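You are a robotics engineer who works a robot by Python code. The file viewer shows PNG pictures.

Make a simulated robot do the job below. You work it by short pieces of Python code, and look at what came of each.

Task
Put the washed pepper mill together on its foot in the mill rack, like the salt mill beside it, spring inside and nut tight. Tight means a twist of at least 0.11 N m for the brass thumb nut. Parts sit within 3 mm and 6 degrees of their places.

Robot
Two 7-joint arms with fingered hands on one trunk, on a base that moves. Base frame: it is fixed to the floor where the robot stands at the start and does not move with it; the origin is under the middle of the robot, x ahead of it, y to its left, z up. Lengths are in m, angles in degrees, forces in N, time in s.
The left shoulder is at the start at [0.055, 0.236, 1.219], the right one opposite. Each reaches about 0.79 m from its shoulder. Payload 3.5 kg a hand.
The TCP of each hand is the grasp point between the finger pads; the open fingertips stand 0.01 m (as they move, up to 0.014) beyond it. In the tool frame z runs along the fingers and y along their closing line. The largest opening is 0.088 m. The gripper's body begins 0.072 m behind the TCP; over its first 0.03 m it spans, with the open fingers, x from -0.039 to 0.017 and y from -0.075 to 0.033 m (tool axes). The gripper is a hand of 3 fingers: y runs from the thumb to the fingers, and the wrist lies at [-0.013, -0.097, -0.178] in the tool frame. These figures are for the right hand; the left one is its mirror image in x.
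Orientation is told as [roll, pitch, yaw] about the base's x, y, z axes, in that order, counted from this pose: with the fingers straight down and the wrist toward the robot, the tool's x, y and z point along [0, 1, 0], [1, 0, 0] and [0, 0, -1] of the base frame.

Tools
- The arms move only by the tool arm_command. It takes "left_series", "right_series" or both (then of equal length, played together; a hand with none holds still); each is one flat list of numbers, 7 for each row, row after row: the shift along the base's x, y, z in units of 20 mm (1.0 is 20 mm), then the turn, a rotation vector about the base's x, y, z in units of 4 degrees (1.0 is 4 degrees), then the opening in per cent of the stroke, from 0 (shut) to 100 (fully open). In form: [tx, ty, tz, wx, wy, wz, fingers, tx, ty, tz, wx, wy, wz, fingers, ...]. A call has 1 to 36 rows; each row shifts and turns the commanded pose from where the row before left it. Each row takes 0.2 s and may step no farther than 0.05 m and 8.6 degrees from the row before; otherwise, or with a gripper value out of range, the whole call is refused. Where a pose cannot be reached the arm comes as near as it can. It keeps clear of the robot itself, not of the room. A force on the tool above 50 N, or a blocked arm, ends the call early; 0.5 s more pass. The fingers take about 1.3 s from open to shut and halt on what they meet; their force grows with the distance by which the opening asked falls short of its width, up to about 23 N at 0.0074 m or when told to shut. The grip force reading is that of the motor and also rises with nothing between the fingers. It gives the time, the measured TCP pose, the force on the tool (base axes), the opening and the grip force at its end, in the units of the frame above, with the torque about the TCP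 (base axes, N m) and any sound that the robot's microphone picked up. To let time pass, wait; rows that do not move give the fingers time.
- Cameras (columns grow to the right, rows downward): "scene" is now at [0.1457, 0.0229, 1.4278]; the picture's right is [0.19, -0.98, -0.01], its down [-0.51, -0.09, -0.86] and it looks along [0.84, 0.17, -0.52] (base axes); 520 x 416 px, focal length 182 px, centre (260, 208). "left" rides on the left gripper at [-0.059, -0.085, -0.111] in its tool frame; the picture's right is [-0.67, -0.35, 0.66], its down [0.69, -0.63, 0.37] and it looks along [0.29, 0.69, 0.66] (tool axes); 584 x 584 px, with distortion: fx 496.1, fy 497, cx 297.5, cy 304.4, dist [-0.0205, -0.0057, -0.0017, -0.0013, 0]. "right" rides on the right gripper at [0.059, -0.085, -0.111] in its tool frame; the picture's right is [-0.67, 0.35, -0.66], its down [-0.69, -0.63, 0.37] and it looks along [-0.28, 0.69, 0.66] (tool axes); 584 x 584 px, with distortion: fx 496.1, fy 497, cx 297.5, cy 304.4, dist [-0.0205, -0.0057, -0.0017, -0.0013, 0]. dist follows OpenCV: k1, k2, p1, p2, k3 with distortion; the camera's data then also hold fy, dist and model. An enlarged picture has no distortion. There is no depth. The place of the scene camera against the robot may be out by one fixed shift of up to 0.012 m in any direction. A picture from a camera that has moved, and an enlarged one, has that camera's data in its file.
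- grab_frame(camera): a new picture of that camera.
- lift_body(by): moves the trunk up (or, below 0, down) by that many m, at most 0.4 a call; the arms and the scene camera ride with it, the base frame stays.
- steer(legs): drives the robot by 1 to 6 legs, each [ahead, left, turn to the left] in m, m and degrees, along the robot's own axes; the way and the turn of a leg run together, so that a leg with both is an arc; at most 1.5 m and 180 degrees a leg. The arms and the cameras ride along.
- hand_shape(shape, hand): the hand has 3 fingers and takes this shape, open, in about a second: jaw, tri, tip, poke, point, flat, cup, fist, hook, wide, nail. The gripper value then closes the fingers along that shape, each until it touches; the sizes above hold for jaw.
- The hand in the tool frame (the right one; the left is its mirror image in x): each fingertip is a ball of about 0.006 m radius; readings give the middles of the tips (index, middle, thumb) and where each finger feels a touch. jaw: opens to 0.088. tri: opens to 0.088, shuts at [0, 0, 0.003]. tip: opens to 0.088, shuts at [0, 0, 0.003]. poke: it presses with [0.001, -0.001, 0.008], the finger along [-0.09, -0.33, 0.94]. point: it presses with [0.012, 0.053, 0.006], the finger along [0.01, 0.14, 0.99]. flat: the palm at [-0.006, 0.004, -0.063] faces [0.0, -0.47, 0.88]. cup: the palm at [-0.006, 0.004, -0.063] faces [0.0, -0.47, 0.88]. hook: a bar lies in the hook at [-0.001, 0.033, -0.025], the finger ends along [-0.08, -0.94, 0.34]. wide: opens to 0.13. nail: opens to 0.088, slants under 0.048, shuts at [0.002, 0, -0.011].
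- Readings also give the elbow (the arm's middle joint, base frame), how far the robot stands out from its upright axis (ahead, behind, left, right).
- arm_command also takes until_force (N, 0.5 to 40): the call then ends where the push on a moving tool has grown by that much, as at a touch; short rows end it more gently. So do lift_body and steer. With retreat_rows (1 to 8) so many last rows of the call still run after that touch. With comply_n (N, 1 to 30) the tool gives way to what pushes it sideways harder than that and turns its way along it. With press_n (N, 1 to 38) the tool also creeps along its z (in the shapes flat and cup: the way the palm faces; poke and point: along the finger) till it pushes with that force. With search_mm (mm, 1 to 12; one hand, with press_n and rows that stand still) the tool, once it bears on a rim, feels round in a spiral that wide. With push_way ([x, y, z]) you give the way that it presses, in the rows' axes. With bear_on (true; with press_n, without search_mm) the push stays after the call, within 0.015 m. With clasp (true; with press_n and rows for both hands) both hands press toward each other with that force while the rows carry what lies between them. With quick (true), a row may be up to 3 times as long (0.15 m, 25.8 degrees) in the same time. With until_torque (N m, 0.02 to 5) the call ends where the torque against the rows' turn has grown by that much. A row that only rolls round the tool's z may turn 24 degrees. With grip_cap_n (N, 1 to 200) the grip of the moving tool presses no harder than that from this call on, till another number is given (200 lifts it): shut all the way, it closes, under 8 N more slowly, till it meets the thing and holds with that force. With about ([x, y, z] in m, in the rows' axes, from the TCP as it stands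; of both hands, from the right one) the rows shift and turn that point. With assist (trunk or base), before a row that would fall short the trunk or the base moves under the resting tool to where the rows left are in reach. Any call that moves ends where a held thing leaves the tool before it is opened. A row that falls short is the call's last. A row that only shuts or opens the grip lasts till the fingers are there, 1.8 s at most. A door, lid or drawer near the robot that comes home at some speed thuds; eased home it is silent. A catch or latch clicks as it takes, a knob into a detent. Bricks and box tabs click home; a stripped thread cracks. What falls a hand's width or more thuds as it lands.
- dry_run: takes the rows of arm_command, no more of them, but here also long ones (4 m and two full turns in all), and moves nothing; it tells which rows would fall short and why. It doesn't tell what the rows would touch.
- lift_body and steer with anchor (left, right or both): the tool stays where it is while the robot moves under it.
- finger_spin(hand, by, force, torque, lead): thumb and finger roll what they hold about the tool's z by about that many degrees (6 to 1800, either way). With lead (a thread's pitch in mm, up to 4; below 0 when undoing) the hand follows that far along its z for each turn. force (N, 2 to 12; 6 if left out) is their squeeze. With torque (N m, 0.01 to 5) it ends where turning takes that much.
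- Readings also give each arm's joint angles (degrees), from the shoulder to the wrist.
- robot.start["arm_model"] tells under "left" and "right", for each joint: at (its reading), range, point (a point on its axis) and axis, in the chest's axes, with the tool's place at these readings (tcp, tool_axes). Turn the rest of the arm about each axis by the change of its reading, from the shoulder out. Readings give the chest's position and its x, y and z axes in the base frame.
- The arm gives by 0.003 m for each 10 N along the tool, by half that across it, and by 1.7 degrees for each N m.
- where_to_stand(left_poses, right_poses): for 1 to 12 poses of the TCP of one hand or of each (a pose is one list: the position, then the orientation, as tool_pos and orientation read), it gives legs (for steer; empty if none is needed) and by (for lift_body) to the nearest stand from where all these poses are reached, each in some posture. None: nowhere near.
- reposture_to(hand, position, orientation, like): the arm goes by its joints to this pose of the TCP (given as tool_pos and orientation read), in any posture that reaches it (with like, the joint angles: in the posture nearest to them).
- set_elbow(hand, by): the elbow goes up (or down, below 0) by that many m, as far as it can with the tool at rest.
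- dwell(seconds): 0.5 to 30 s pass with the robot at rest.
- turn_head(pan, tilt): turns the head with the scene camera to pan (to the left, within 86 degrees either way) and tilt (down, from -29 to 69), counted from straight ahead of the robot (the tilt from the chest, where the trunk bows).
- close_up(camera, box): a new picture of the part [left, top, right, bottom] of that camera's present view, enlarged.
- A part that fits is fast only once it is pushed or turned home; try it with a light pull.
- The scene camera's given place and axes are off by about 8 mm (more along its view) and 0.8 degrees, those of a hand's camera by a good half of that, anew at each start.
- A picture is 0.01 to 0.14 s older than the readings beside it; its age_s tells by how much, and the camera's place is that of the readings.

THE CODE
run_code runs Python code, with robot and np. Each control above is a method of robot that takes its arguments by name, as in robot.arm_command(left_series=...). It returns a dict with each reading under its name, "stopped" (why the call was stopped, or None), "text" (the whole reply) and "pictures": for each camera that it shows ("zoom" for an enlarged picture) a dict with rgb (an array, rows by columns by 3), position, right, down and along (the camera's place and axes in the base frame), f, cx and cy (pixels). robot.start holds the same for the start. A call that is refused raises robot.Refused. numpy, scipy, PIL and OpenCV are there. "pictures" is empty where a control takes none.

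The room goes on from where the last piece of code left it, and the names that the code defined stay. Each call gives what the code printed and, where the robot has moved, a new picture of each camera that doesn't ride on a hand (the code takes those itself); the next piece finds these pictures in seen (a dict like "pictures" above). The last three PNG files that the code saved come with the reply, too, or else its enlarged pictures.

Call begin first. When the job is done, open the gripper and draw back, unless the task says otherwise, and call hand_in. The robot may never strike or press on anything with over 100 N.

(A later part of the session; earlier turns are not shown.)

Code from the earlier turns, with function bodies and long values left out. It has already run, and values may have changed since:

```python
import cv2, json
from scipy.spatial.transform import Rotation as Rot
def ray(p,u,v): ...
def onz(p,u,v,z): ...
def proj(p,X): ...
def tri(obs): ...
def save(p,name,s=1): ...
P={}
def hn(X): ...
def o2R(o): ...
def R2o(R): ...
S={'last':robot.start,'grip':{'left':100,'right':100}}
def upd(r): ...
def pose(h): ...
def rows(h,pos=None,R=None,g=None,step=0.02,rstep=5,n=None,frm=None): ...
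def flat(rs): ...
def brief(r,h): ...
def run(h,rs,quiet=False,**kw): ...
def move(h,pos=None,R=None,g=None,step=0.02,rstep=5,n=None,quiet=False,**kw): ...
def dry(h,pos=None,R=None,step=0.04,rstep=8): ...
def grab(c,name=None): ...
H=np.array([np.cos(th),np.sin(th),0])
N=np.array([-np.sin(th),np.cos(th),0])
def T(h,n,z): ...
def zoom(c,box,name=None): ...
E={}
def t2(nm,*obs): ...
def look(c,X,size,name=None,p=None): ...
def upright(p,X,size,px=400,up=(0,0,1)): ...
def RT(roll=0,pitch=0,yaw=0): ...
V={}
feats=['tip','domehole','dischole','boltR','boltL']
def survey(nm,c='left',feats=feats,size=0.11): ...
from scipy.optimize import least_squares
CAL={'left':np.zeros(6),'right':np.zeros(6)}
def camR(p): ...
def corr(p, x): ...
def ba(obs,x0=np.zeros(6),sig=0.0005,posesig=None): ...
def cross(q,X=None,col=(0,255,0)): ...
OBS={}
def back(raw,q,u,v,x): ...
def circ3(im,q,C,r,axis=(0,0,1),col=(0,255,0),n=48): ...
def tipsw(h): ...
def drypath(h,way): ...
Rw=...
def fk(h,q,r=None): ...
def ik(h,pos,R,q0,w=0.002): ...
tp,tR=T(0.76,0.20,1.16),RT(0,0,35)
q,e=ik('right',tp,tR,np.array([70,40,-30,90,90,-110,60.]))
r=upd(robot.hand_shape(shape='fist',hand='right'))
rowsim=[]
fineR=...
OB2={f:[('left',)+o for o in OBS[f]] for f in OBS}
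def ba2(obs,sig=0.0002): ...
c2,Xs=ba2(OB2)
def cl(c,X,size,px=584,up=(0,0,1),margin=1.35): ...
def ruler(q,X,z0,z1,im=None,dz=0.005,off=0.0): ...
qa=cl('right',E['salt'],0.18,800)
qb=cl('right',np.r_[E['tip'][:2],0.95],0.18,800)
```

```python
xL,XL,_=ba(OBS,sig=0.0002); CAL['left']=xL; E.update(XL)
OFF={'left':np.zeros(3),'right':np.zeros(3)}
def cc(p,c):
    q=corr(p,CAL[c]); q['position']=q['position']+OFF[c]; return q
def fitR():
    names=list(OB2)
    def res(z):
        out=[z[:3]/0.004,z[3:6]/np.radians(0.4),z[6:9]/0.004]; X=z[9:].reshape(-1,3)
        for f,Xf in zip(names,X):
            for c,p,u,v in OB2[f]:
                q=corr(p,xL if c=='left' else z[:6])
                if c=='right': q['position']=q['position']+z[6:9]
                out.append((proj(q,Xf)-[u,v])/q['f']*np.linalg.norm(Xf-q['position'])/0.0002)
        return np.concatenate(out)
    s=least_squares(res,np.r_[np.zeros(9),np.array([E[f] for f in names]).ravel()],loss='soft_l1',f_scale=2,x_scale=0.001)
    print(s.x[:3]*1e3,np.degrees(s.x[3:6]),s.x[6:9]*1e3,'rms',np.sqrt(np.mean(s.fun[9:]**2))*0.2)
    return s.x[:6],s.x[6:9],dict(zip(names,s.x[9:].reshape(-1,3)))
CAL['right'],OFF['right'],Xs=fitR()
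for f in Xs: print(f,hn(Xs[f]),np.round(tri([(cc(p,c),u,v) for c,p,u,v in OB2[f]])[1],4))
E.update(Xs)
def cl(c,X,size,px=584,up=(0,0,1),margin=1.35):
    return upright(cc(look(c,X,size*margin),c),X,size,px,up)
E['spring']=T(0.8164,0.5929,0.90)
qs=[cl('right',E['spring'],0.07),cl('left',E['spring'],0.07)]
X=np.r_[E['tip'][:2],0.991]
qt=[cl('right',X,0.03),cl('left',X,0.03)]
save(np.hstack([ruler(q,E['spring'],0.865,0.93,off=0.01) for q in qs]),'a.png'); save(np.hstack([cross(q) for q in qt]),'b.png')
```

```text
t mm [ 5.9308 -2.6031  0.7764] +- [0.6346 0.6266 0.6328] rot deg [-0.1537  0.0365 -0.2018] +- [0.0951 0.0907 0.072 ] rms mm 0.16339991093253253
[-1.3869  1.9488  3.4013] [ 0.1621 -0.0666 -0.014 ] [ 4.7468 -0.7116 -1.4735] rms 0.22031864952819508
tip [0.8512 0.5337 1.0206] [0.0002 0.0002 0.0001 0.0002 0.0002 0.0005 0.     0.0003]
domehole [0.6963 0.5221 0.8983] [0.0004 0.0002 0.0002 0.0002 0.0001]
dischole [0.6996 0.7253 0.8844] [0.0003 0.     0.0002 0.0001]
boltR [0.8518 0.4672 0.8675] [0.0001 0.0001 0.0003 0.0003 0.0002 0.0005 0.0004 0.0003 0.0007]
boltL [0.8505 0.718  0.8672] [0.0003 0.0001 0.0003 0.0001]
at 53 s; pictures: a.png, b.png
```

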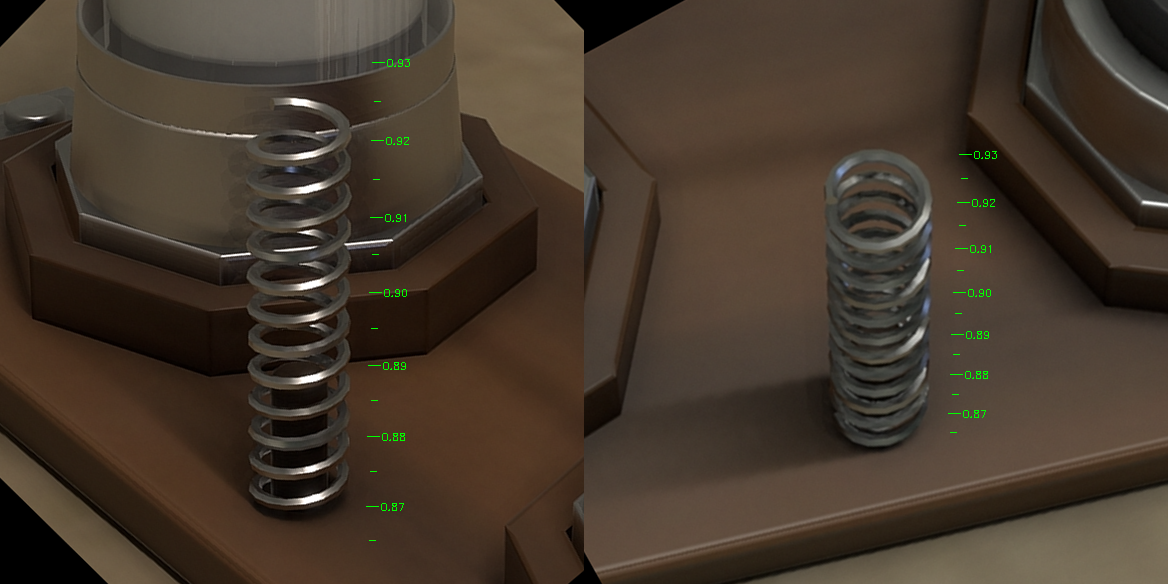

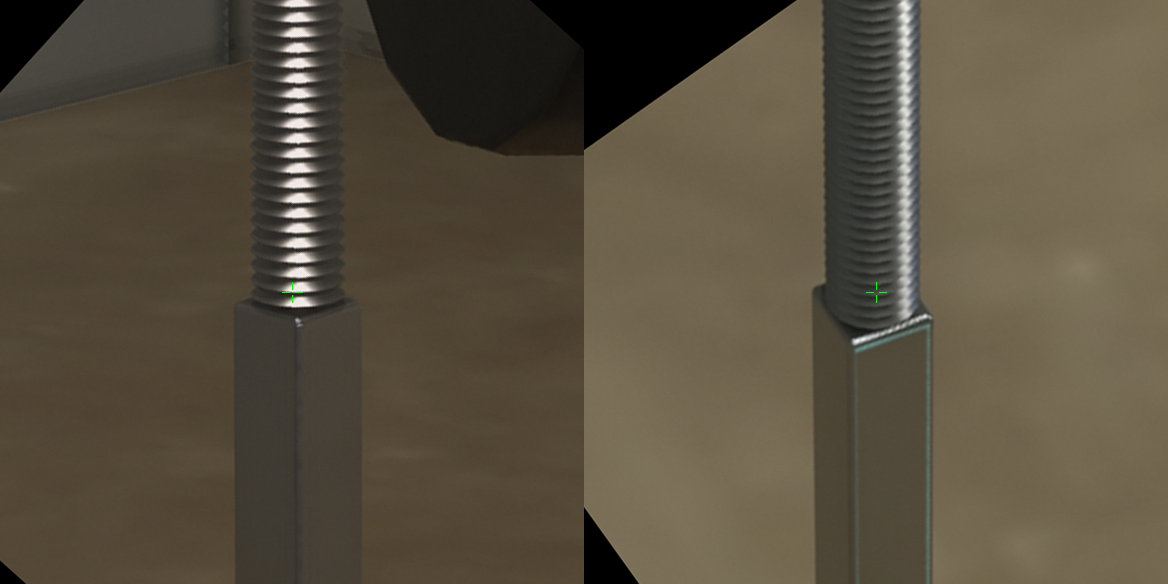

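```python
def az(v): return np.degrees(np.arctan2(v@N,v@H))
print('view az',az(qt[0]['along']),az(qt[1]['along']))
# shaft flats from left view: corners at 813,855,932 (x-584)
a_,b_=(855-813),(932-855); print('left view: face normal offset',np.degrees(np.arctan2(a_,b_)), 'right view',np.degrees(np.arctan2(298-235,361-298)))
c1,c2_=onz(qt[1],855-584,341,0.990),onz(qt[1],932-584,316,0.990); print('edge az',az(c2_-c1),np.linalg.norm(c2_-c1))
q=upright(cc(V['v4']['z']['dischole'],'left'),E['dischole'],0.02,600); im=np.clip(q['rgb'].astype(float)*2.5,0,255).astype('u1'); save(im,'a.png'); qd=q
# tool <-> camera
TC={}
for c in ('left','right'):
    p=corr(grab(c),CAL[c]); tp,tR=pose(c); TC[c]=(tR.T@(p['position']-tp),tR.T@camR(p)); print(c,TC[c][0])
def campose(c,C,X,uv,upang):
    d=np.array([(uv[0]-297.5)/496,(uv[1]-304.4)/497,1]); d/=np.linalg.norm(d)
    u=np.array([np.sin(np.radians(upang)),-np.cos(np.radians(upang)),0]); u-=d*(u@d); u/=np.linalg.norm(u)
    D=(X-C)/np.linalg.norm(X-C); U=np.array([0,0,1.]); U=U-D*(U@D); U/=np.linalg.norm(U)
    Rc=np.column_stack([D,U,np.cross(D,U)])@np.column_stack([d,u,np.cross(d,u)]).T
    R=Rc@TC[c][1].T; return C-R@TC[c][0],R
def RL(psi,t):
    y=np.cos(np.radians(psi))*H+np.sin(np.radians(psi))*N; f=np.sin(np.radians(psi))*H-np.cos(np.radians(psi))*N
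    z=np.sin(np.radians(t))*f-np.cos(np.radians(t))*np.array([0,0,1.]); return np.column_stack([np.cross(y,z),y,z])
def show_ik(h,pos,R):
    q,e=ik(h,pos,R,np.array(S['last'][h+'_joint angles'])); pts=fk(h,q)[2]; print(hn(pos),np.round(q),round(e,2),'elbow',hn(pts[3]),'wrist',hn(pts[5]))
for C in [T(0.85,0.24,1.09),T(0.92,0.25,1.09),T(0.98,0.26,1.09)]:
    show_ik('right',*campose('right',C,T(0.851,0.534,1.0),(200,200),50))
for pos,R in [(T(0.816,0.593,0.912),RL(90,45)),(T(0.851,0.534,1.07),RL(90,45)),(T(0.851,0.534,0.95),RL(90,45))]: show_ik('left',pos,R)
```

```text
view az 45.46099611963449 -24.73941752933367
left view: face normal offset 28.610459665965216 right view 45.0
edge az -90.03333090949673 0.0043516980467427566
left [-0.0631 -0.0837 -0.1066]
right [ 0.0574 -0.0844 -0.1065]
[0.908 0.364 1.035] [ 87.  14. -56.  11. 157. -80. -67.] 5.99 elbow [0.632  0.1259 1.1884] wrist [0.9079 0.198  1.1536]
[0.9467 0.3842 1.0348] [ 87.  14. -59.  11. 159. -78. -75.] 59.25 elbow [0.6308 0.1315 1.1909] wrist [0.9055 0.2092 1.1584]
[0.979  0.3973 1.0361] [ 88.  13. -60.  11. 160. -77. -82.] 103.08 elbow [0.6302 0.1345 1.1938] wrist [0.9045 0.2149 1.1637]
[0.816 0.593 0.912] [  35.   24.  -30.   91.   17. -107.  165.] 0.0 elbow [0.4304 0.6278 0.9812] wrist [0.6813 0.4961 1.0288]
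[0.851 0.534 1.07 ] [  53.   14.  -21.   91.   29. -133.  165.] 0.0 elbow [0.5109 0.571  1.0369] wrist [0.7163 0.4371 1.1868]
[0.851 0.534 0.95 ] [  45.   17.  -32.   84.   20. -115.  169.] 0.0 elbow [0.4791 0.5874 1.0056] wrist [0.7163 0.4371 1.0668]
at 53 s; pictures: a.png
```

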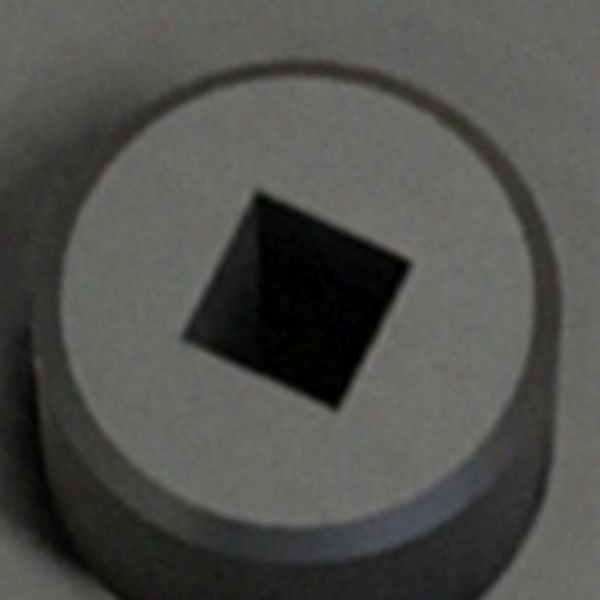

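```python
cs=np.array([onz(qd,u,v,E['dischole'][2]) for u,v in [(258,187),(413,262),(338,410),(181,337)]])
print([round(az(cs[(i+1)%4]-cs[i])%90,1) for i in range(4)],[round(np.linalg.norm(cs[(i+1)%4]-cs[i])*1e3,2) for i in range(4)],hn(cs.mean(0)))
print('boss dia',np.linalg.norm(onz(qd,33,310,0.883)-onz(qd,562,310,0.883)))
for psi,t in [(80,40),(70,40),(60,40),(70,30)]:
    print(psi,t)
    for pos in [T(0.816,0.593,0.912),T(0.851,0.534,1.07),T(0.851,0.534,0.95)]: show_ik('left',pos,RL(psi,t))
for C in [T(0.80,0.24,1.09),T(0.83,0.22,1.09)]:
  for ua in (30,50,70):
    show_ik('right',*campose('right',C,T(0.851,0.534,1.0),(200,200),ua))
```

```text
[np.float64(15.7), np.float64(16.9), np.float64(16.7), np.float64(16.8)] [np.float64(5.81), np.float64(5.76), np.float64(5.81), np.float64(5.86)] [0.6996 0.7254 0.8844]
boss dia 0.01769631702122636
80 40
[0.816 0.593 0.912] [  34.   26.  -27.   94.   21. -101.  150.] 0.0 elbow [0.4229 0.6402 0.9823] wrist [0.6771 0.5191 1.04  ]
[0.851 0.534 1.07 ] [  54.   19.  -21.   94.   38. -130.  155.] 0.0 elbow [0.51   0.5949 1.0445] wrist [0.7121 0.4601 1.198 ]
[0.851 0.534 0.95 ] [  45.   21.  -32.   87.   26. -110.  156.] 0.0 elbow [0.4753 0.608  1.0098] wrist [0.7121 0.4601 1.078 ]
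70 40
[0.816 0.593 0.912] [ 30.  26. -22.  96.  20. -90. 134.] 0.0 elbow [0.4055 0.6453 0.9741] wrist [0.6663 0.5444 1.0401]
[0.851 0.534 1.07 ] [  52.   24.  -22.   97.   41. -120.  145.] 0.0 elbow [0.4998 0.6219 1.0453] wrist [0.7013 0.4854 1.198 ]
[0.851 0.534 0.95 ] [ 42.  23. -29.  91.  25. -99. 142.] 0.0 elbow [0.4603 0.6223 1.0024] wrist [0.7013 0.4854 1.0781]
60 40
[0.816 0.593 0.912] [ 27.  25. -15.  97.  23. -80. 115.] 0.0 elbow [0.3919 0.6416 0.9648] wrist [0.6602 0.5711 1.04  ]
[0.851 0.534 1.07 ] [  50.   28.  -20.   99.   44. -110.  133.] 0.0 elbow [0.4893 0.6412 1.0446] wrist [0.6952 0.5121 1.198 ]
[0.851 0.534 0.95 ] [ 39.  24. -24.  93.  26. -89. 127.] 0.0 elbow [0.4466 0.6294 0.9942] wrist [0.6952 0.5121 1.078 ]
70 30
[0.816 0.593 0.912] [  37.   29.  -26.   92.   32. -102.  136.] 0.0 elbow [0.434  0.6536 0.9982] wrist [0.689  0.5361 1.0596]
[0.851 0.534 1.07 ] [  58.   25.  -24.   91.   53. -131.  148.] 0.0 elbow [0.5198 0.6185 1.0731] wrist [0.724  0.4771 1.2176]
[0.851 0.534 0.95 ] [  48.   24.  -32.   86.   36. -110.  143.] 0.0 elbow [0.4855 0.621  1.0271] wrist [0.724  0.4771 1.0976]
[0.8687 0.3491 1.0182] [ 62.  10.  -2.  51.  97. -88. -20.] 0.0 elbow [0.6036 0.0861 1.0759] wrist [0.8701 0.1792 1.1292]
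[0.878  0.3527 1.0356] [ 62.  11.  -4.  57.  94. -86. -33.] 0.0 elbow [0.6035 0.0833 1.075 ] wrist [0.8593 0.1883 1.1531]
[0.8811 0.3581 1.0547] [ 60.  12.  -8.  65.  91. -82. -46.] 0.0 elbow [0.6008 0.0772 1.0687] wrist [0.8406 0.1973 1.1717]
[0.887  0.3367 1.02  ] [ 74.  10.   8.  26.  99. -95. -35.] 0.0 elbow [0.626  0.1028 1.1362] wrist [0.9061 0.1663 1.1286]
[0.8958 0.3411 1.0374] [ 70.  10.   3.  39.  98. -93. -45.] 0.0 elbow [0.6199 0.0971 1.1154] wrist [0.8943 0.1739 1.1525]
[0.8983 0.3464 1.0565] [ 66.  11.  -0.  52.  97. -90. -56.] 0.0 elbow [0.613  0.0893 1.0958] wrist [0.8748 0.1806 1.1712]
at 53 s; pictures: none, as the robot has not moved
```

```python
RV=campose('right',T(0.81,0.235,1.09),T(0.851,0.534,1.0),(200,200),50)
move('right',*RV); print(hn(np.array(S['last']['right_elbow'])))
Rs=RL(80,40)
drypath('left',[(T(0.74,0.58,1.10),Rs),(T(0.77,0.59,1.0),Rs),(T(0.816,0.593,0.96),Rs),(T(0.816,0.593,0.912),Rs),(T(0.816,0.593,1.07),Rs),(T(0.851,0.534,1.07),Rs),(T(0.851,0.534,0.95),Rs)])
save(grab('right'),'a.png')
```

```text
right t 54.7 pos [0.9211, -0.2364, 1.0371] ori [-4.3, -26.3, 49.9] F [-0.7, -0.2, 0.1] T [0.03, 0.04, 0.01] gap 0.0805 gf 0.0 stopped None
   > right joints allow a turn about the tool's z of: [170.0, -20.0]
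[0.6135 0.0575 1.0949]
[7, 9, 10, 11, 13, 14, 16] every row is in reach
left
at 55 s; pictures: scene, a.png
```

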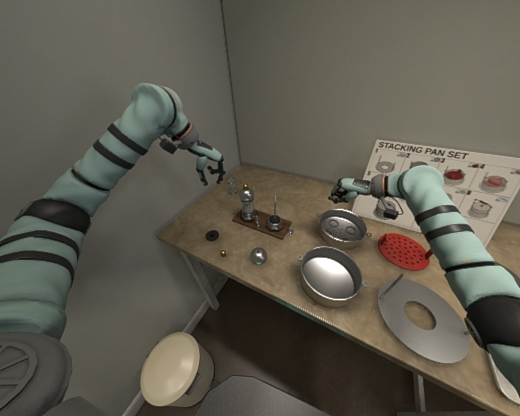

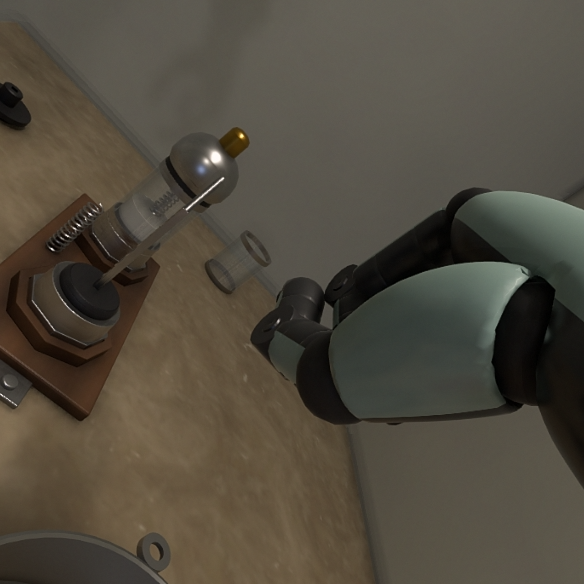

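```python
move('left',T(0.72,0.58,1.11),Rs,rstep=6); print(S['last']['left_joint angles'],hn(np.array(S['last']['left_elbow'])))
move('left',T(0.77,0.59,1.0),Rs); print(S['last']['left_joint angles'],hn(np.array(S['last']['left_elbow'])))
move('left',T(0.805,0.593,0.945),Rs,step=0.012); print(S['last']['left_joint angles'],hn(np.array(S['last']['left_elbow'])))
upd(robot.dwell(seconds=0.7))
def tipsov(q,h='left',im=None):
    im=q['rgb'].copy() if im is None else im
    for t in tipsw(h): circ3(im,q,t,0.006,t-q['position'],n=60)
    return im
X=T(0.8164,0.5929,0.92)
qs=[cl('right',X,0.09),cl('left',X,0.09)]
ims=[]
for q in qs:
    im=tipsov(q); circ3(im,q,T(0.8164,0.5929,0.922),0.00625,col=(255,0,0)); circ3(im,q,T(0.8164,0.5929,0.872),0.00625,col=(255,0,0)); ims.append(im)
save(np.hstack(ims),'a.png')
```

```text
left t 60.5 pos [0.9256, 0.0455, 1.1102] ori [-39.9, 0.1, 44.0] F [-0.1, 0.7, -0.5] T [0.0, 0.0, 0.0] gap 0.0205 gf 0.0 stopped None
   > left joints allow a turn about the tool's z of: [120.0, -20.0]
[40.4, 8.1, -2.3, 127.3, 48.1, -163.6, 151.3] [0.4616 0.5597 0.9838]
left t 62.4 pos [0.9689, 0.0261, 0.9989] ori [-39.9, 0.0, 44.0] F [-0.1, -0.5, 0.5] T [-0.01, 0.02, -0.03] gap 0.0205 gf 0.0 stopped None
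   > left joints allow a turn about the tool's z of: [360.0, -50.0]
[31.3, 21.1, -15.3, 113.4, 29.8, -124.4, 146.2] [0.4139 0.6238 0.9676]
left t 63.9 pos [1.0006, 0.0064, 0.9446] ori [-39.9, 0.0, 44.0] F [-0.7, -0.6, 0.1] T [0.02, 0.01, 0.05] gap 0.0205 gf 0.0 stopped None
   > left joints allow a turn about the tool's z of: [360.0, -60.0]
[33.2, 24.4, -22.0, 100.5, 23.9, -109.0, 147.6] [0.4212 0.6343 0.9806]
at 65 s; pictures: scene, a.png
```

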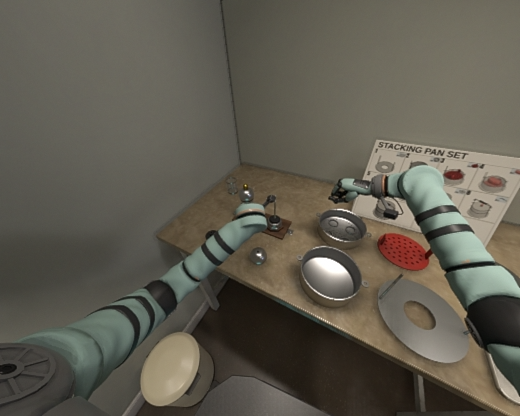

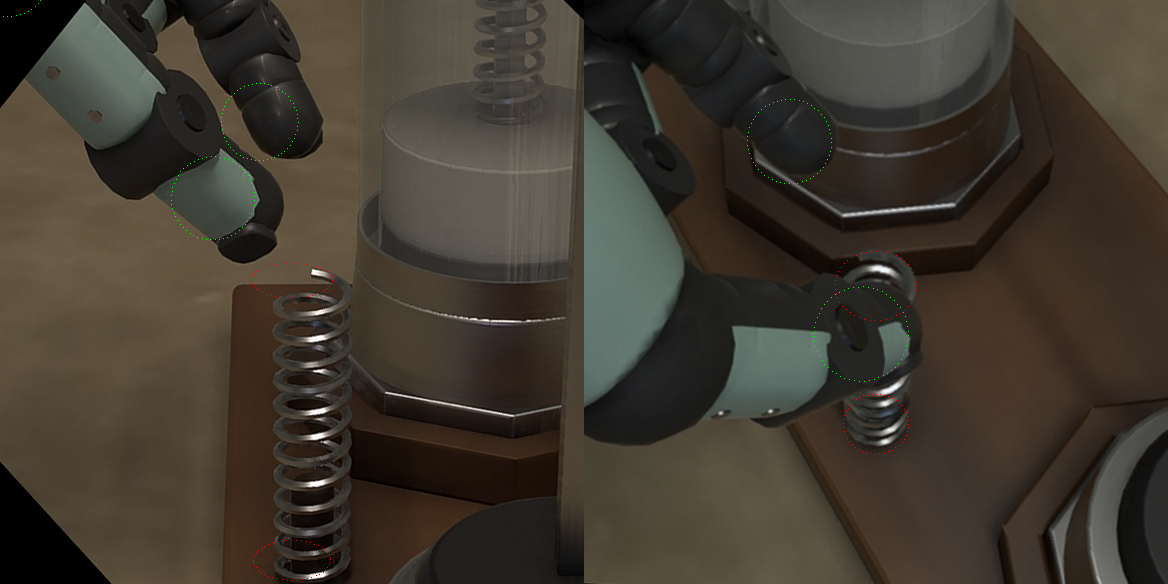

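```python
def settle(h,pos,R,tol=0.0004,n=3):
    for i in range(n):
        p,Rm=pose(h)
        if np.linalg.norm(p-pos)<tol and np.linalg.norm(Rot.from_matrix(R@Rm.T).as_rotvec(degrees=True))<0.3: break
        run(h,rows(h,pos,R,n=1)+[[0]*6+[S['grip'][h]]]*2,quiet=True)
    p,Rm=pose(h); print('err mm',hn(p-pos)*1e3,'deg',Rot.from_matrix(Rm@R.T).as_rotvec(degrees=True))
SP=T(0.8166,0.5927,0.913)
tg=SP-Rs@np.array([0.0003,-0.0005,0.003])
move('left',tg,Rs,step=0.006,until_force=4); settle('left',tg,Rs)
qs=[cl('right',SP,0.07),cl('left',SP,0.07)]
ims=[]
for q in qs:
    im=tipsov(q); circ3(im,q,T(0.8164,0.5929,0.922),0.00625,col=(255,0,0)); circ3(im,q,T(0.8164,0.5929,0.872),0.00625,col=(255,0,0)); ims.append(im)
save(np.hstack(ims),'a.png')
```

```text
left t 66.3 pos [1.0072, -0.0017, 0.9166] ori [-40.3, -0.2, 43.8] F [-0.5, 0.0, 0.0] T [-0.01, -0.02, -0.03] gap 0.0205 gf 0.0 stopped None
   > left joints allow a turn about the tool's z of: [360.0, -70.0]
err mm [ 0.1148 -1.0144 -2.391 ] deg [0.0067 0.4242 0.1992]
at 68 s; pictures: scene, a.png
```

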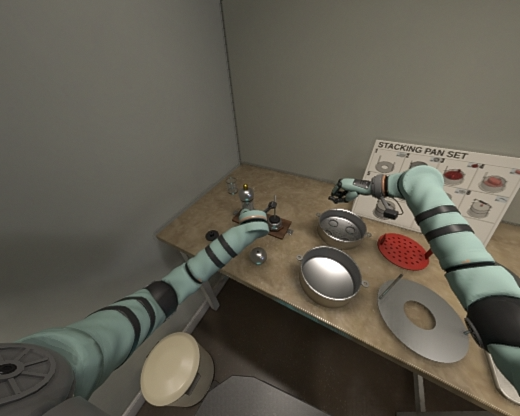

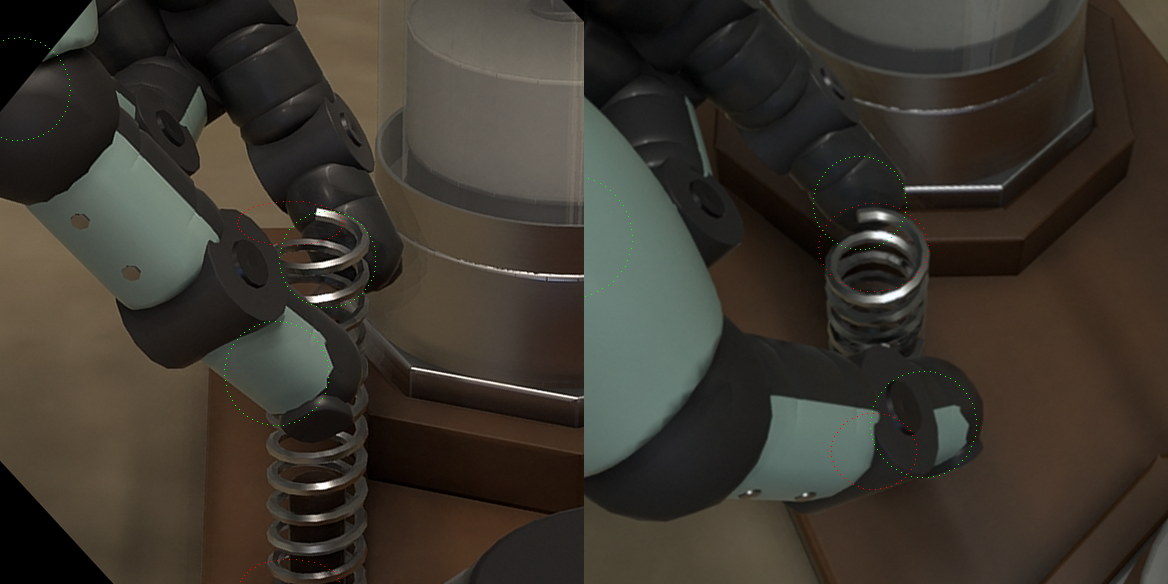

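```python
def nudge(h,d=(0,0,0),w=(0,0,0),hold=2,quiet=False,**kw):
    p0,R_0=pose(h); g=S['grip'][h]
    r=run(h,[list(np.array(d)/0.02)+list(np.array(w)/4)+[g]]+[[0]*6+[g]]*hold,quiet=True,**kw)
    p,Rm=pose(h)
    if not quiet: print('asked',hn(np.array(d))*1e3,'went',hn(p-p0)*1e3,'rot',Rot.from_matrix(Rm@R_0.T).as_rotvec(degrees=True),'at',hn(p),r['stopped'])
    return r
nudge('left'); nudge('left',T(0,0.001,0.0024)); nudge('left'); print(hn(tg))
qs=[cl('right',SP,0.07),cl('left',SP,0.07)]
ims=[]
for q in qs:
    im=tipsov(q); circ3(im,q,T(0.8164,0.5929,0.922),0.00625,col=(255,0,0)); circ3(im,q,T(0.8164,0.5929,0.872),0.00625,col=(255,0,0)); ims.append(im)
save(np.hstack(ims),'a.png')
```

```text
asked [0. 0. 0.] went [0.103  0.1985 0.2   ] rot [0. 0. 0.] at [0.8152 0.5927 0.9133] None
asked [-0.   1.   2.4] went [-0.139   1.3823  3.6   ] rot [0. 0. 0.] at [0.8151 0.5941 0.9169] None
asked [0. 0. 0.] went [ 0.0588 -0.0809  0.    ] rot [0. 0. 0.] at [0.8152 0.594  0.9169] None
[0.815  0.5935 0.9155]
at 70 s; pictures: scene, a.png
```

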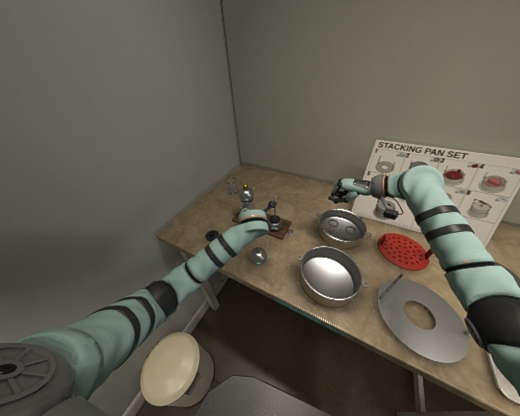

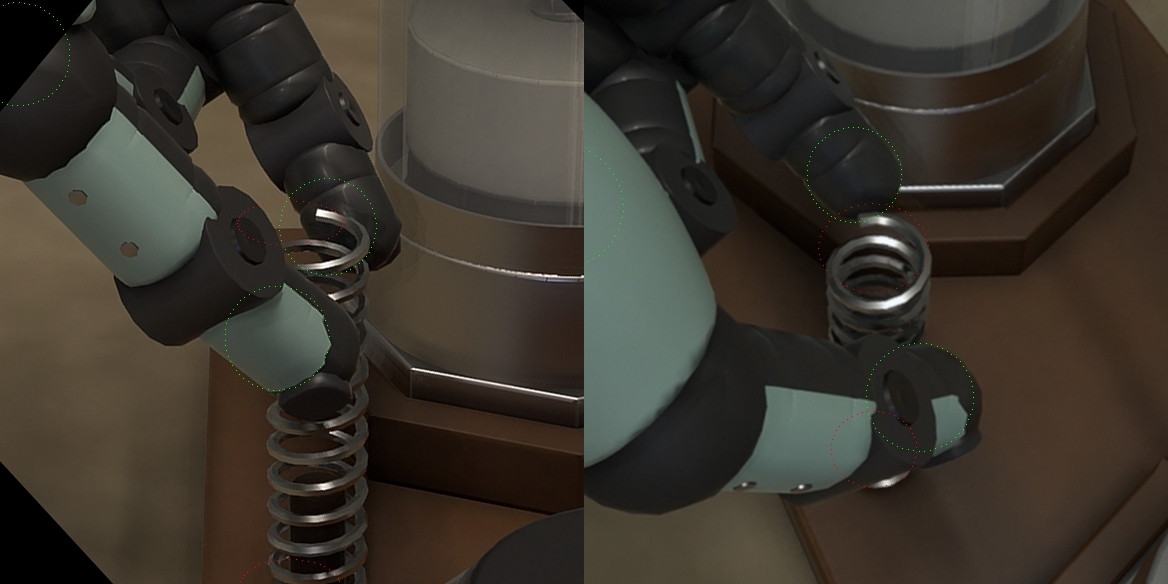

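```python
nudge('left',T(0,-0.0008,-0.0015))
r=run('left',[[0]*6+[0]]*3,grip_cap_n=5); print(r['left_fingertips'])
r=upd(robot.dwell(seconds=0.6)); brief(r,'left'); print(r['left_fingertips'])
qs=[cl('right',SP,0.07),cl('left',SP,0.07)]
save(np.hstack([tipsov(q) for q in qs]),'a.png')
```

```text
asked [ 0.  -0.8 -1.5] went [-0.3969  0.206  -2.5   ] rot [0. 0. 0.] at [0.8148 0.5942 0.9144] None
left t 72.6 pos [1.0073, 0.0017, 0.9152] ori [-39.7, 0.3, 44.2] F [0.1, 0.1, 0.3] T [-0.01, 0.0, 0.01] gap 0.0044 gf 5.7 stopped None
   > left_touch: [[-0.0005, 0.0073, 0.0023], -, [0.0003, -0.0049, 0.0035]]
   > left joints allow a turn about the tool's z of: [360.0, -70.0]
[[0.0004, 0.0099, 0.0038], [0.0072, -0.0028, -0.0437], [-0.0003, -0.01, 0.003]]
left t 73.2 pos [1.0073, 0.0016, 0.9151] ori [-39.7, 0.3, 44.2] F [-0.4, 0.7, 0.2] T [0.01, -0.01, -0.01] gap 0.004 gf 5.1 stopped None
   > left_touch: [[0.0005, 0.007, 0.0028], -, [0.0003, -0.0054, 0.0028]]
[[0.0004, 0.0099, 0.0038], [0.0069, -0.0034, -0.047], [-0.0003, -0.01, 0.003]]
at 73 s; pictures: scene, a.png
```

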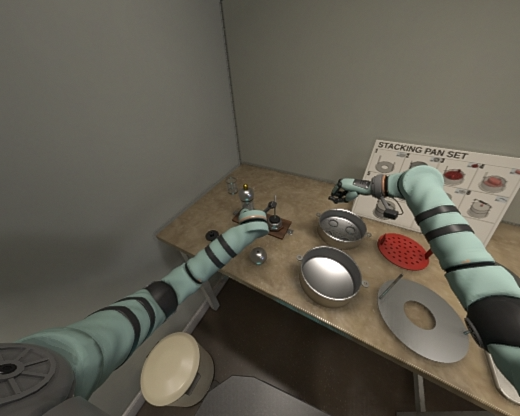

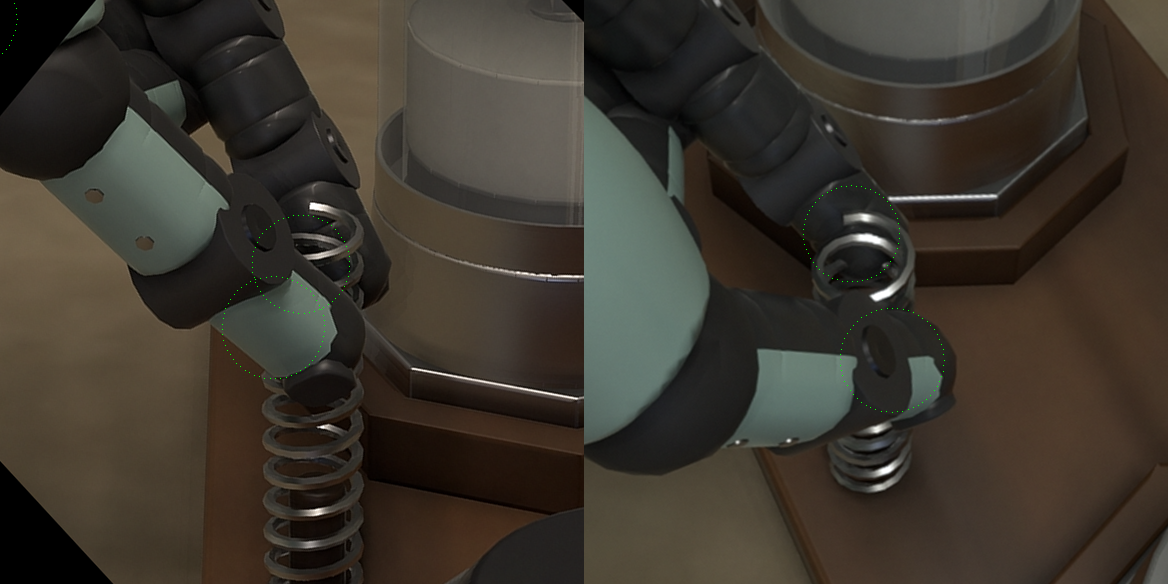

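```python
p0=pose('left')[0]
r=move('left',p0+[0,0,0.03],step=0.005,until_force=5)
if not r['stopped']:
    r=move('left',T(0.805,0.575,1.0),step=0.012)
    r=move('left',T(0.82,0.545,1.08),step=0.012)
upd(robot.dwell(seconds=0.7))
X=pose('left')[0]-[0,0,0.03]
qs=[cl('right',X,0.12),cl('left',X,0.09)]
save(np.hstack([tipsov(q) for q in qs]),'a.png')
```

```text
left t 75.1 pos [1.0082, 0.0028, 0.9468] ori [-39.7, 0.3, 44.2] F [1.1, 0.1, 0.4] T [-0.01, 0.01, 0.01] gap 0.0041 gf 4.8 stopped None
   > left_touch: [[0.0002, 0.007, 0.0028], -, [-0.0002, -0.005, 0.0019]]
   > left joints allow a turn about the tool's z of: [360.0, -70.0]
left t 76.5 pos [0.9876, -0.0093, 0.9995] ori [-39.7, 0.3, 44.2] F [-1.0, -1.1, 0.4] T [-0.03, 0.01, -0.04] gap 0.0041 gf 5.2 stopped None
   > left_touch: [[0.0002, 0.0068, 0.0031], -, [0.0008, -0.0049, 0.0034]]
   > left joints allow a turn about the tool's z of: [360.0, -50.0]
left t 78.5 pos [0.9863, -0.0422, 1.0805] ori [-39.7, 0.2, 44.2] F [0.5, 0.8, 0.0] T [-0.01, -0.03, 0.0] gap 0.0066 gf 2.8 stopped None
   > left_touch: [[-0.0001, 0.0062, 0.0036], -, [0.0012, -0.0061, 0.0021]]
   > left joints allow a turn about the tool's z of: [360.0, -50.0]
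at 79 s; pictures: scene, a.png
```

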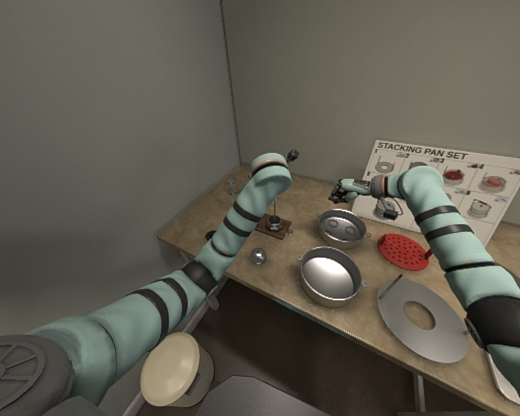

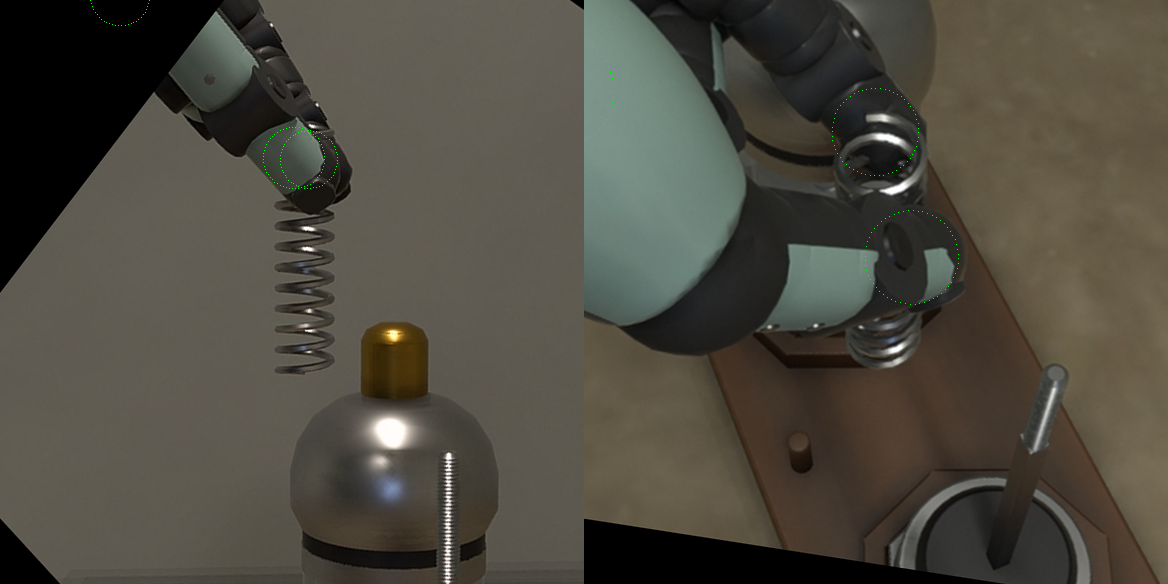

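```python
TIP=E['tip'].copy()
move('left',np.r_[TIP[:2],1.0695]+T(-0.0012,0.0008,0),step=0.008); r=upd(robot.dwell(seconds=0.8)); print(hn(pose('left')[0]),r['left_finger_gap'],r['left_grasp_force'])
X=TIP+[0,0,0.006]
qs=[cl('right',X,0.04),cl('left',X,0.04)]
save(np.hstack([cross(q,TIP) for q in qs]),'a.png')
print([(az(q['along']),np.degrees(np.arcsin(q['along'][2]))) for q in qs])
```

```text
left t 80.4 pos [1.0012, -0.0684, 1.0677] ori [-39.8, 0.1, 44.4] F [-0.8, -0.2, 0.2] T [0.0, -0.01, -0.02] gap 0.0068 gf 3.1 stopped None
   > left_touch: [[-0.0001, 0.0062, 0.0033], -, [0.0019, -0.0058, 0.0019]]
   > left joints allow a turn about the tool's z of: [360.0, -50.0]
[0.8498 0.5332 1.0679] 0.0 2.8
[(np.float64(83.18939246486441), np.float64(-11.574345461231673)), (np.float64(66.0847889829267), np.float64(-62.66149191114807))]
at 81 s; pictures: scene, a.png
```

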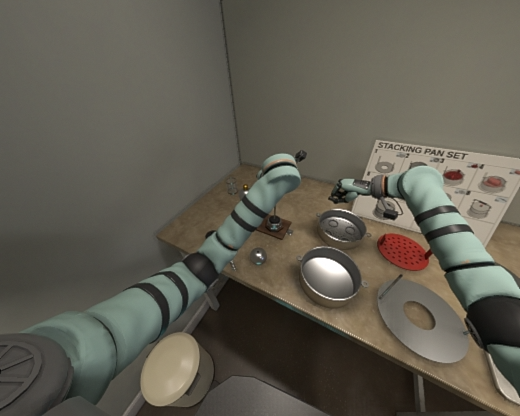

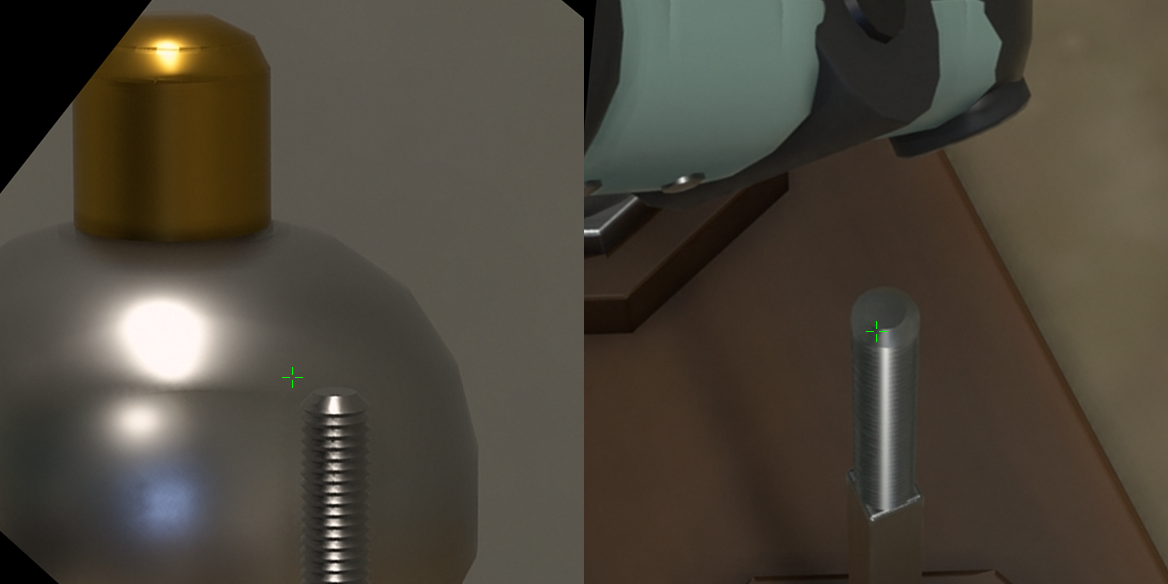

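```python
print(r['text'])
save(zoom('scene',[190,215,300,303],'z5'),'a.png',2)
move('left',T(0.78,0.56,1.13),RT(0,15,10),g=60,rstep=6); upd(robot.dwell(seconds=1))
save(grab('left','l5'),'b.png',1.5)
```

```text
time_s: 81.2
left_tool_pos: [1.0009, -0.0681, 1.0679]
left_orientation: [-39.8, 0.2, 44.3]
left_ft_force: [0.3, -0.1, 0.2]
left_mean force: [0.18, -0.03, 0.31]
left_wrist_torque: [0.01, 0.0, -0.01]
left_finger_gap: 0.0
left_grasp_force: 2.8
left_shape: tip
left_fingertips: [[-0.0006, 0.0047, 0.0028], [0.0066, -0.003, -0.0394], [0.0006, -0.0066, 0.0025]]
left_joint angles: [51.4, 12.6, -15.1, 94.6, 29.5, -128.9, 147.7]
left_elbow: [0.7423, 0.163, 1.03]
right_tool_pos: [0.9203, -0.2374, 1.0359]
right_orientation: [-4.3, -26.4, 49.7]
right_ft_force: [-0.7, 0.8, 0.0]
right_mean force: [-0.05, 0.03, 0.09]
right_wrist_torque: [0.0, 0.01, 0.0]
right_finger_gap: 0.0805
right_grasp_force: 0.1
right_shape: fist
right_fingertips: [[0.0049, -0.0037, -0.0488], [-0.0083, -0.0059, -0.0476], [0.0164, 0.0152, -0.0165]]
right_joint angles: [64.9, 17.7, -16.9, 53.3, 106.6, -79.0, -38.1]
right_elbow: [0.5305, -0.3119, 1.0971]
trunk travel left (down, up): [-0.287, 0.168]
robot x, y, heading: [0.3665, 0.0702, -28.0]
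stands out: [0.658, 0.259, 0.32, 0.334]
chest position: [0.3643, 0.0739, 1.2123]
chest axes: [[0.879, -0.4702, -0.0796], [0.4717, 0.8818, 0.0], [0.0702, -0.0375, 0.9968]]
head pan, tilt: [20.0, 38.1]
heard: thud
left t 84.8 pos [0.9607, -0.0036, 1.1311] ori [-0.2, 15.1, -26.2] F [-0.5, -0.7, -0.2] T [0.02, -0.01, 0.0] gap 0.0522 gf 0.1 stopped None
   > left joints allow a turn about the tool's z of: [100.0, -90.0]
at 86 s; pictures: scene, a.png, b.png
```

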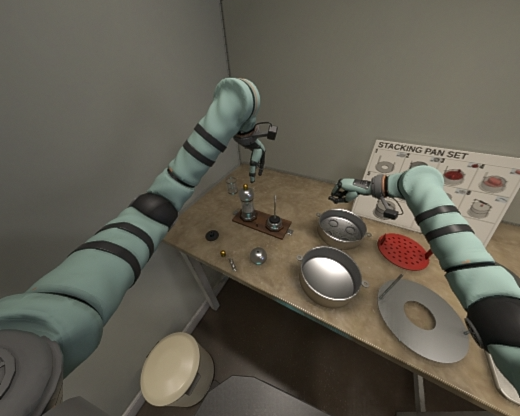

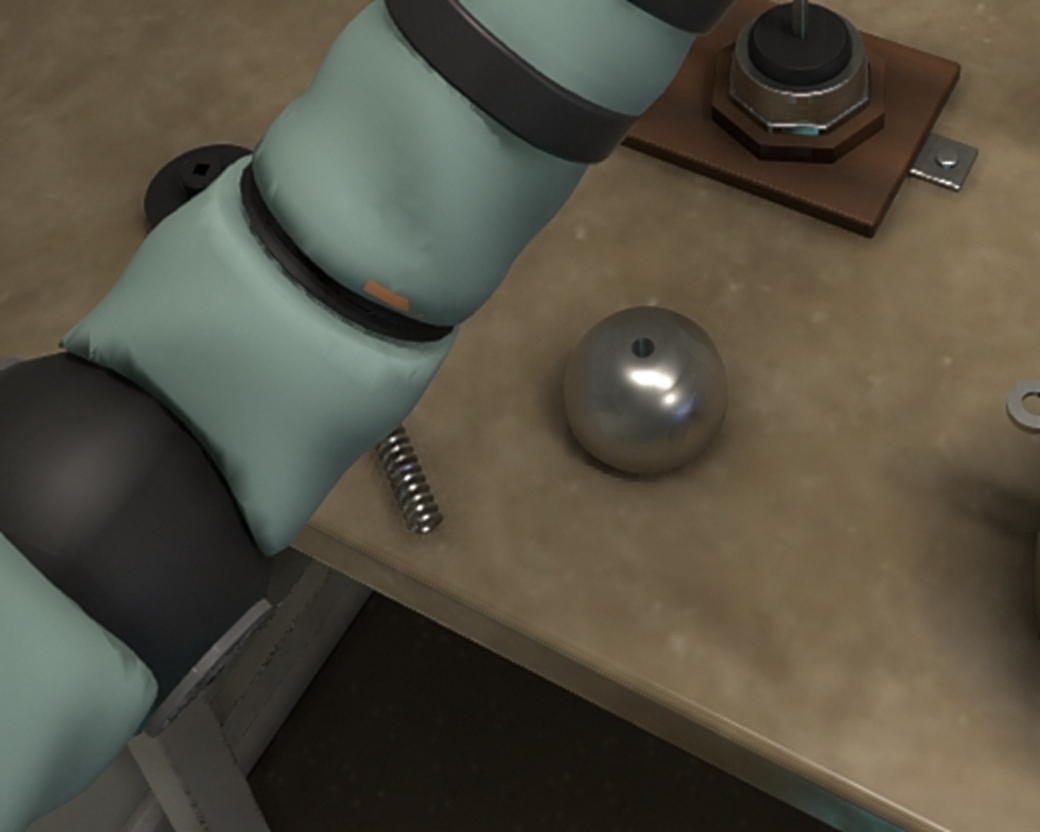

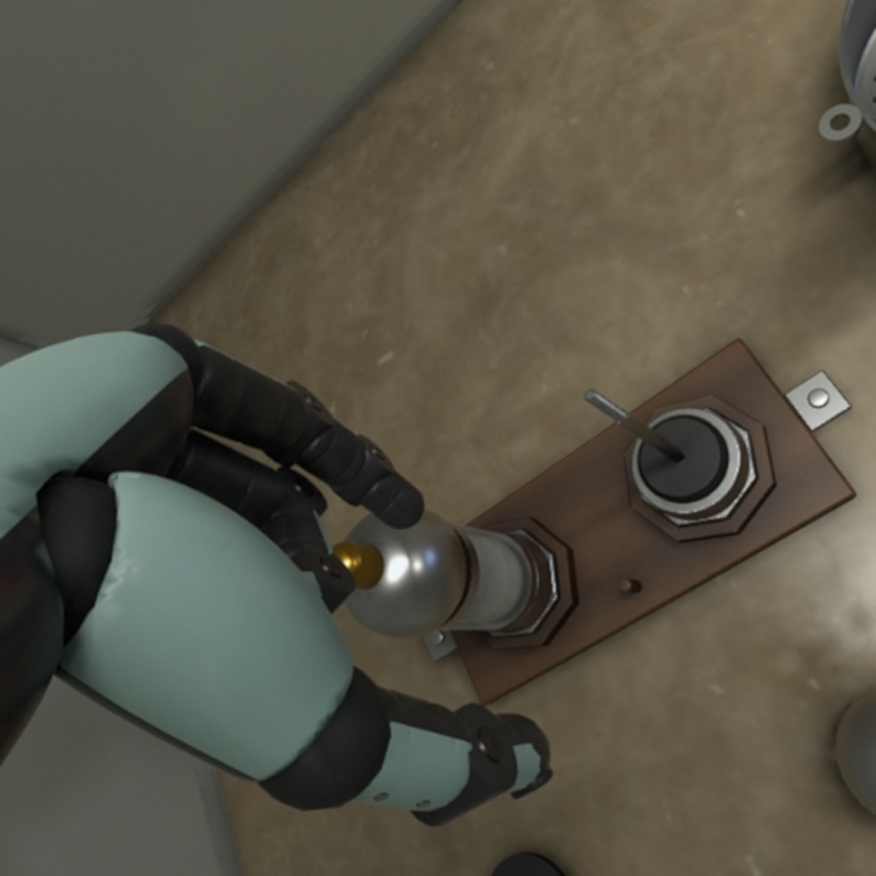

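```python
pz=P['z5']; 
print(hn(onz(pz,645/2,347/2,0.8983)),hn(onz(pz,424/2,524/2,0.868)),hn(onz(pz,392/2,435/2,0.868)))
r=upd(robot.hand_shape(shape='jaw',hand='left')); S['grip']['left']=100
tp,tR=T(0.62,0.585,1.0),RT(0,25,0)
drypath('left',[(T(0.66,0.585,1.10),tR),(tp,tR)])
move('left',T(0.66,0.585,1.10),tR); move('left',tp,tR); upd(robot.dwell(seconds=1)); print(S['last']['left_joint angles'],hn(np.array(S['last']['left_elbow'])))
save(grab('left','l6'),'a.png',1.5)
```

```text
[0.6782 0.5071 0.8983] [0.5991 0.5517 0.868 ] [0.6227 0.5811 0.868 ]
[2, 4] every row is in reach
left 
left t 88.8 pos [0.8768, 0.0857, 1.0991] ori [-0.1, 25.2, -35.9] F [0.4, -0.4, 0.2] T [-0.01, 0.0, 0.03] gap 0.0811 gf 0.1 stopped None
   > left joints allow a turn about the tool's z of: [70.0, -90.0]
left t 90.6 pos [0.847, 0.1097, 1.0003] ori [0.0, 24.8, -36.2] F [0.4, -0.3, 0.4] T [0.02, -0.01, -0.02] gap 0.0811 gf 0.0 stopped None
   > left joints allow a turn about the tool's z of: [90.0, -110.0]
[39.6, 57.6, -22.0, 119.5, 114.5, -132.5, 90.6] [0.3971 0.7649 1.0965]
at 92 s; pictures: scene, a.png
```

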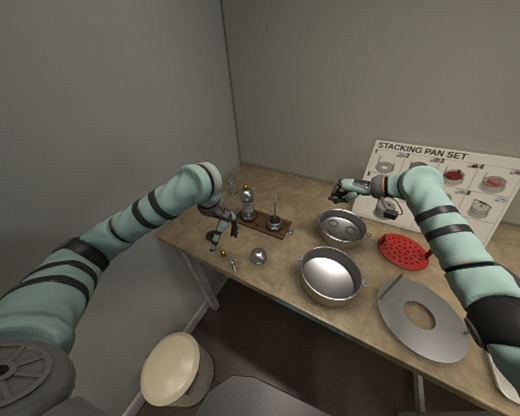

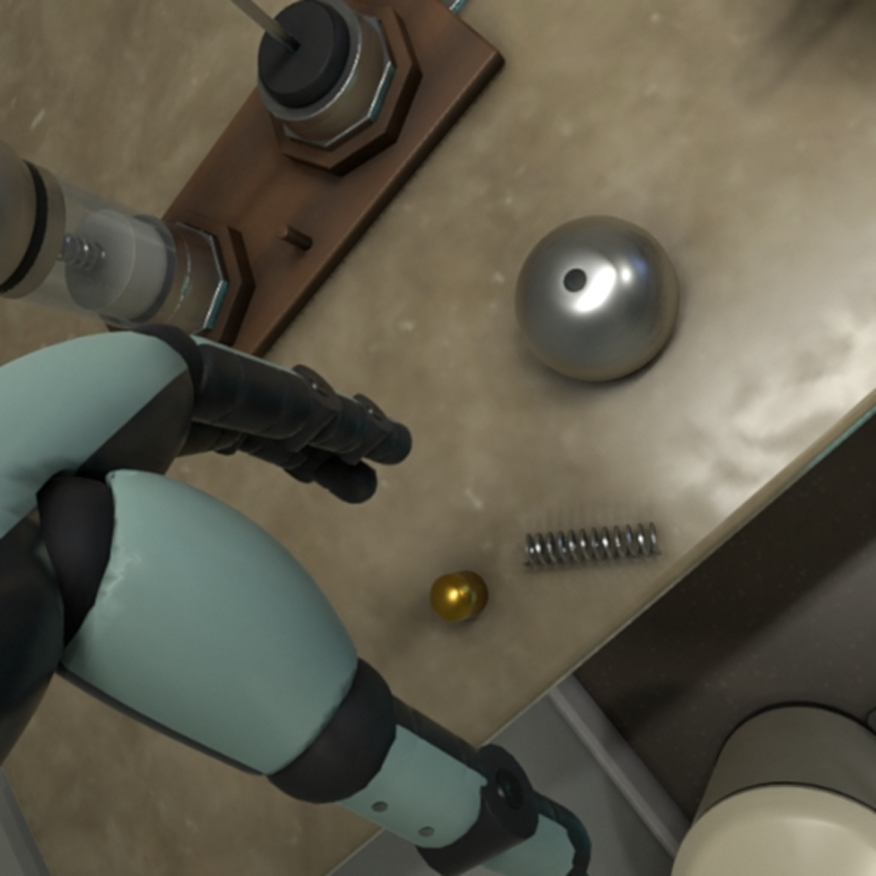

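```python
def ortho(p,C,size,px=600):
    # top view on plane z=C[2]; right=-n, up=+h
    s=size/px; c=(px-1)/2; uu,vv=np.meshgrid(np.arange(px),np.arange(px))
    W=np.array(C)[None,None]+(-(uu-c)*s)[...,None]*N+(-(vv-c)*s)[...,None]*H
    D=W-p['position']; z=D@np.array(p['along']); x=D@np.array(p['right'])/z; y=D@np.array(p['down'])/z
    if 'dist' in p:
        k1,k2,p1,p2,k3=p['dist']; r2=x*x+y*y; ff=1+k1*r2+k2*r2*r2
        x,y=x*ff+2*p1*x*y+p2*(r2+2*x*x), y*ff+p1*(r2+2*y*y)+2*p2*x*y
    return cv2.remap(p['rgb'],(p['f']*x+p['cx']).astype('f4'),(p.get('fy',p['f'])*y+p['cy']).astype('f4'),cv2.INTER_CUBIC)
l6=cc(P['l6'],'left')
print('dome',hn(onz(l6,575/1.5,279/1.5,0.8983)))
for uv in [(526,552),(659,539),(875,390),(560,682)]: print(hn(onz(l6,uv[0]/1.5,uv[1]/1.5,0.868)))
# table height by texture
def hp(im):
    g=cv2.cvtColor(im,cv2.COLOR_RGB2GRAY).astype('f4'); return cv2.GaussianBlur(g,(0,0),2)-cv2.GaussianBlur(g,(0,0),10)
for k in ['v3','v4','v0']:
    zs=np.arange(0.85,0.875,0.001); sc=[]
    for z in zs:
        a_=hp(ortho(l6,T(0.735,0.61,z),0.10,200)); b_=hp(ortho(cc(V[k]['full'],'left'),T(0.735,0.61,z),0.10,200))
        sc.append(np.corrcoef(a_[20:180,60:180].ravel(),b_[20:180,60:180].ravel())[0,1])
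    print(k,zs[np.argmax(sc)],np.max(sc))
X=T(0.63,0.595,0.868); pz=cc(look('left',X,0.14),'left'); P['sp']=pz
save(ortho(pz,X,0.12,960),'a.png')
```

```text
dome [0.694  0.5231 0.8983]
[0.6444 0.6058 0.868 ]
[0.616  0.5652 0.868 ]
[0.6067 0.4831 0.868 ]
[0.6007 0.6271 0.868 ]
v3 0.85 0.18822555621585615
v4 0.858 0.03982036915648956
v0 0.85 0.09811910337200466
at 94 s; pictures: a.png
```

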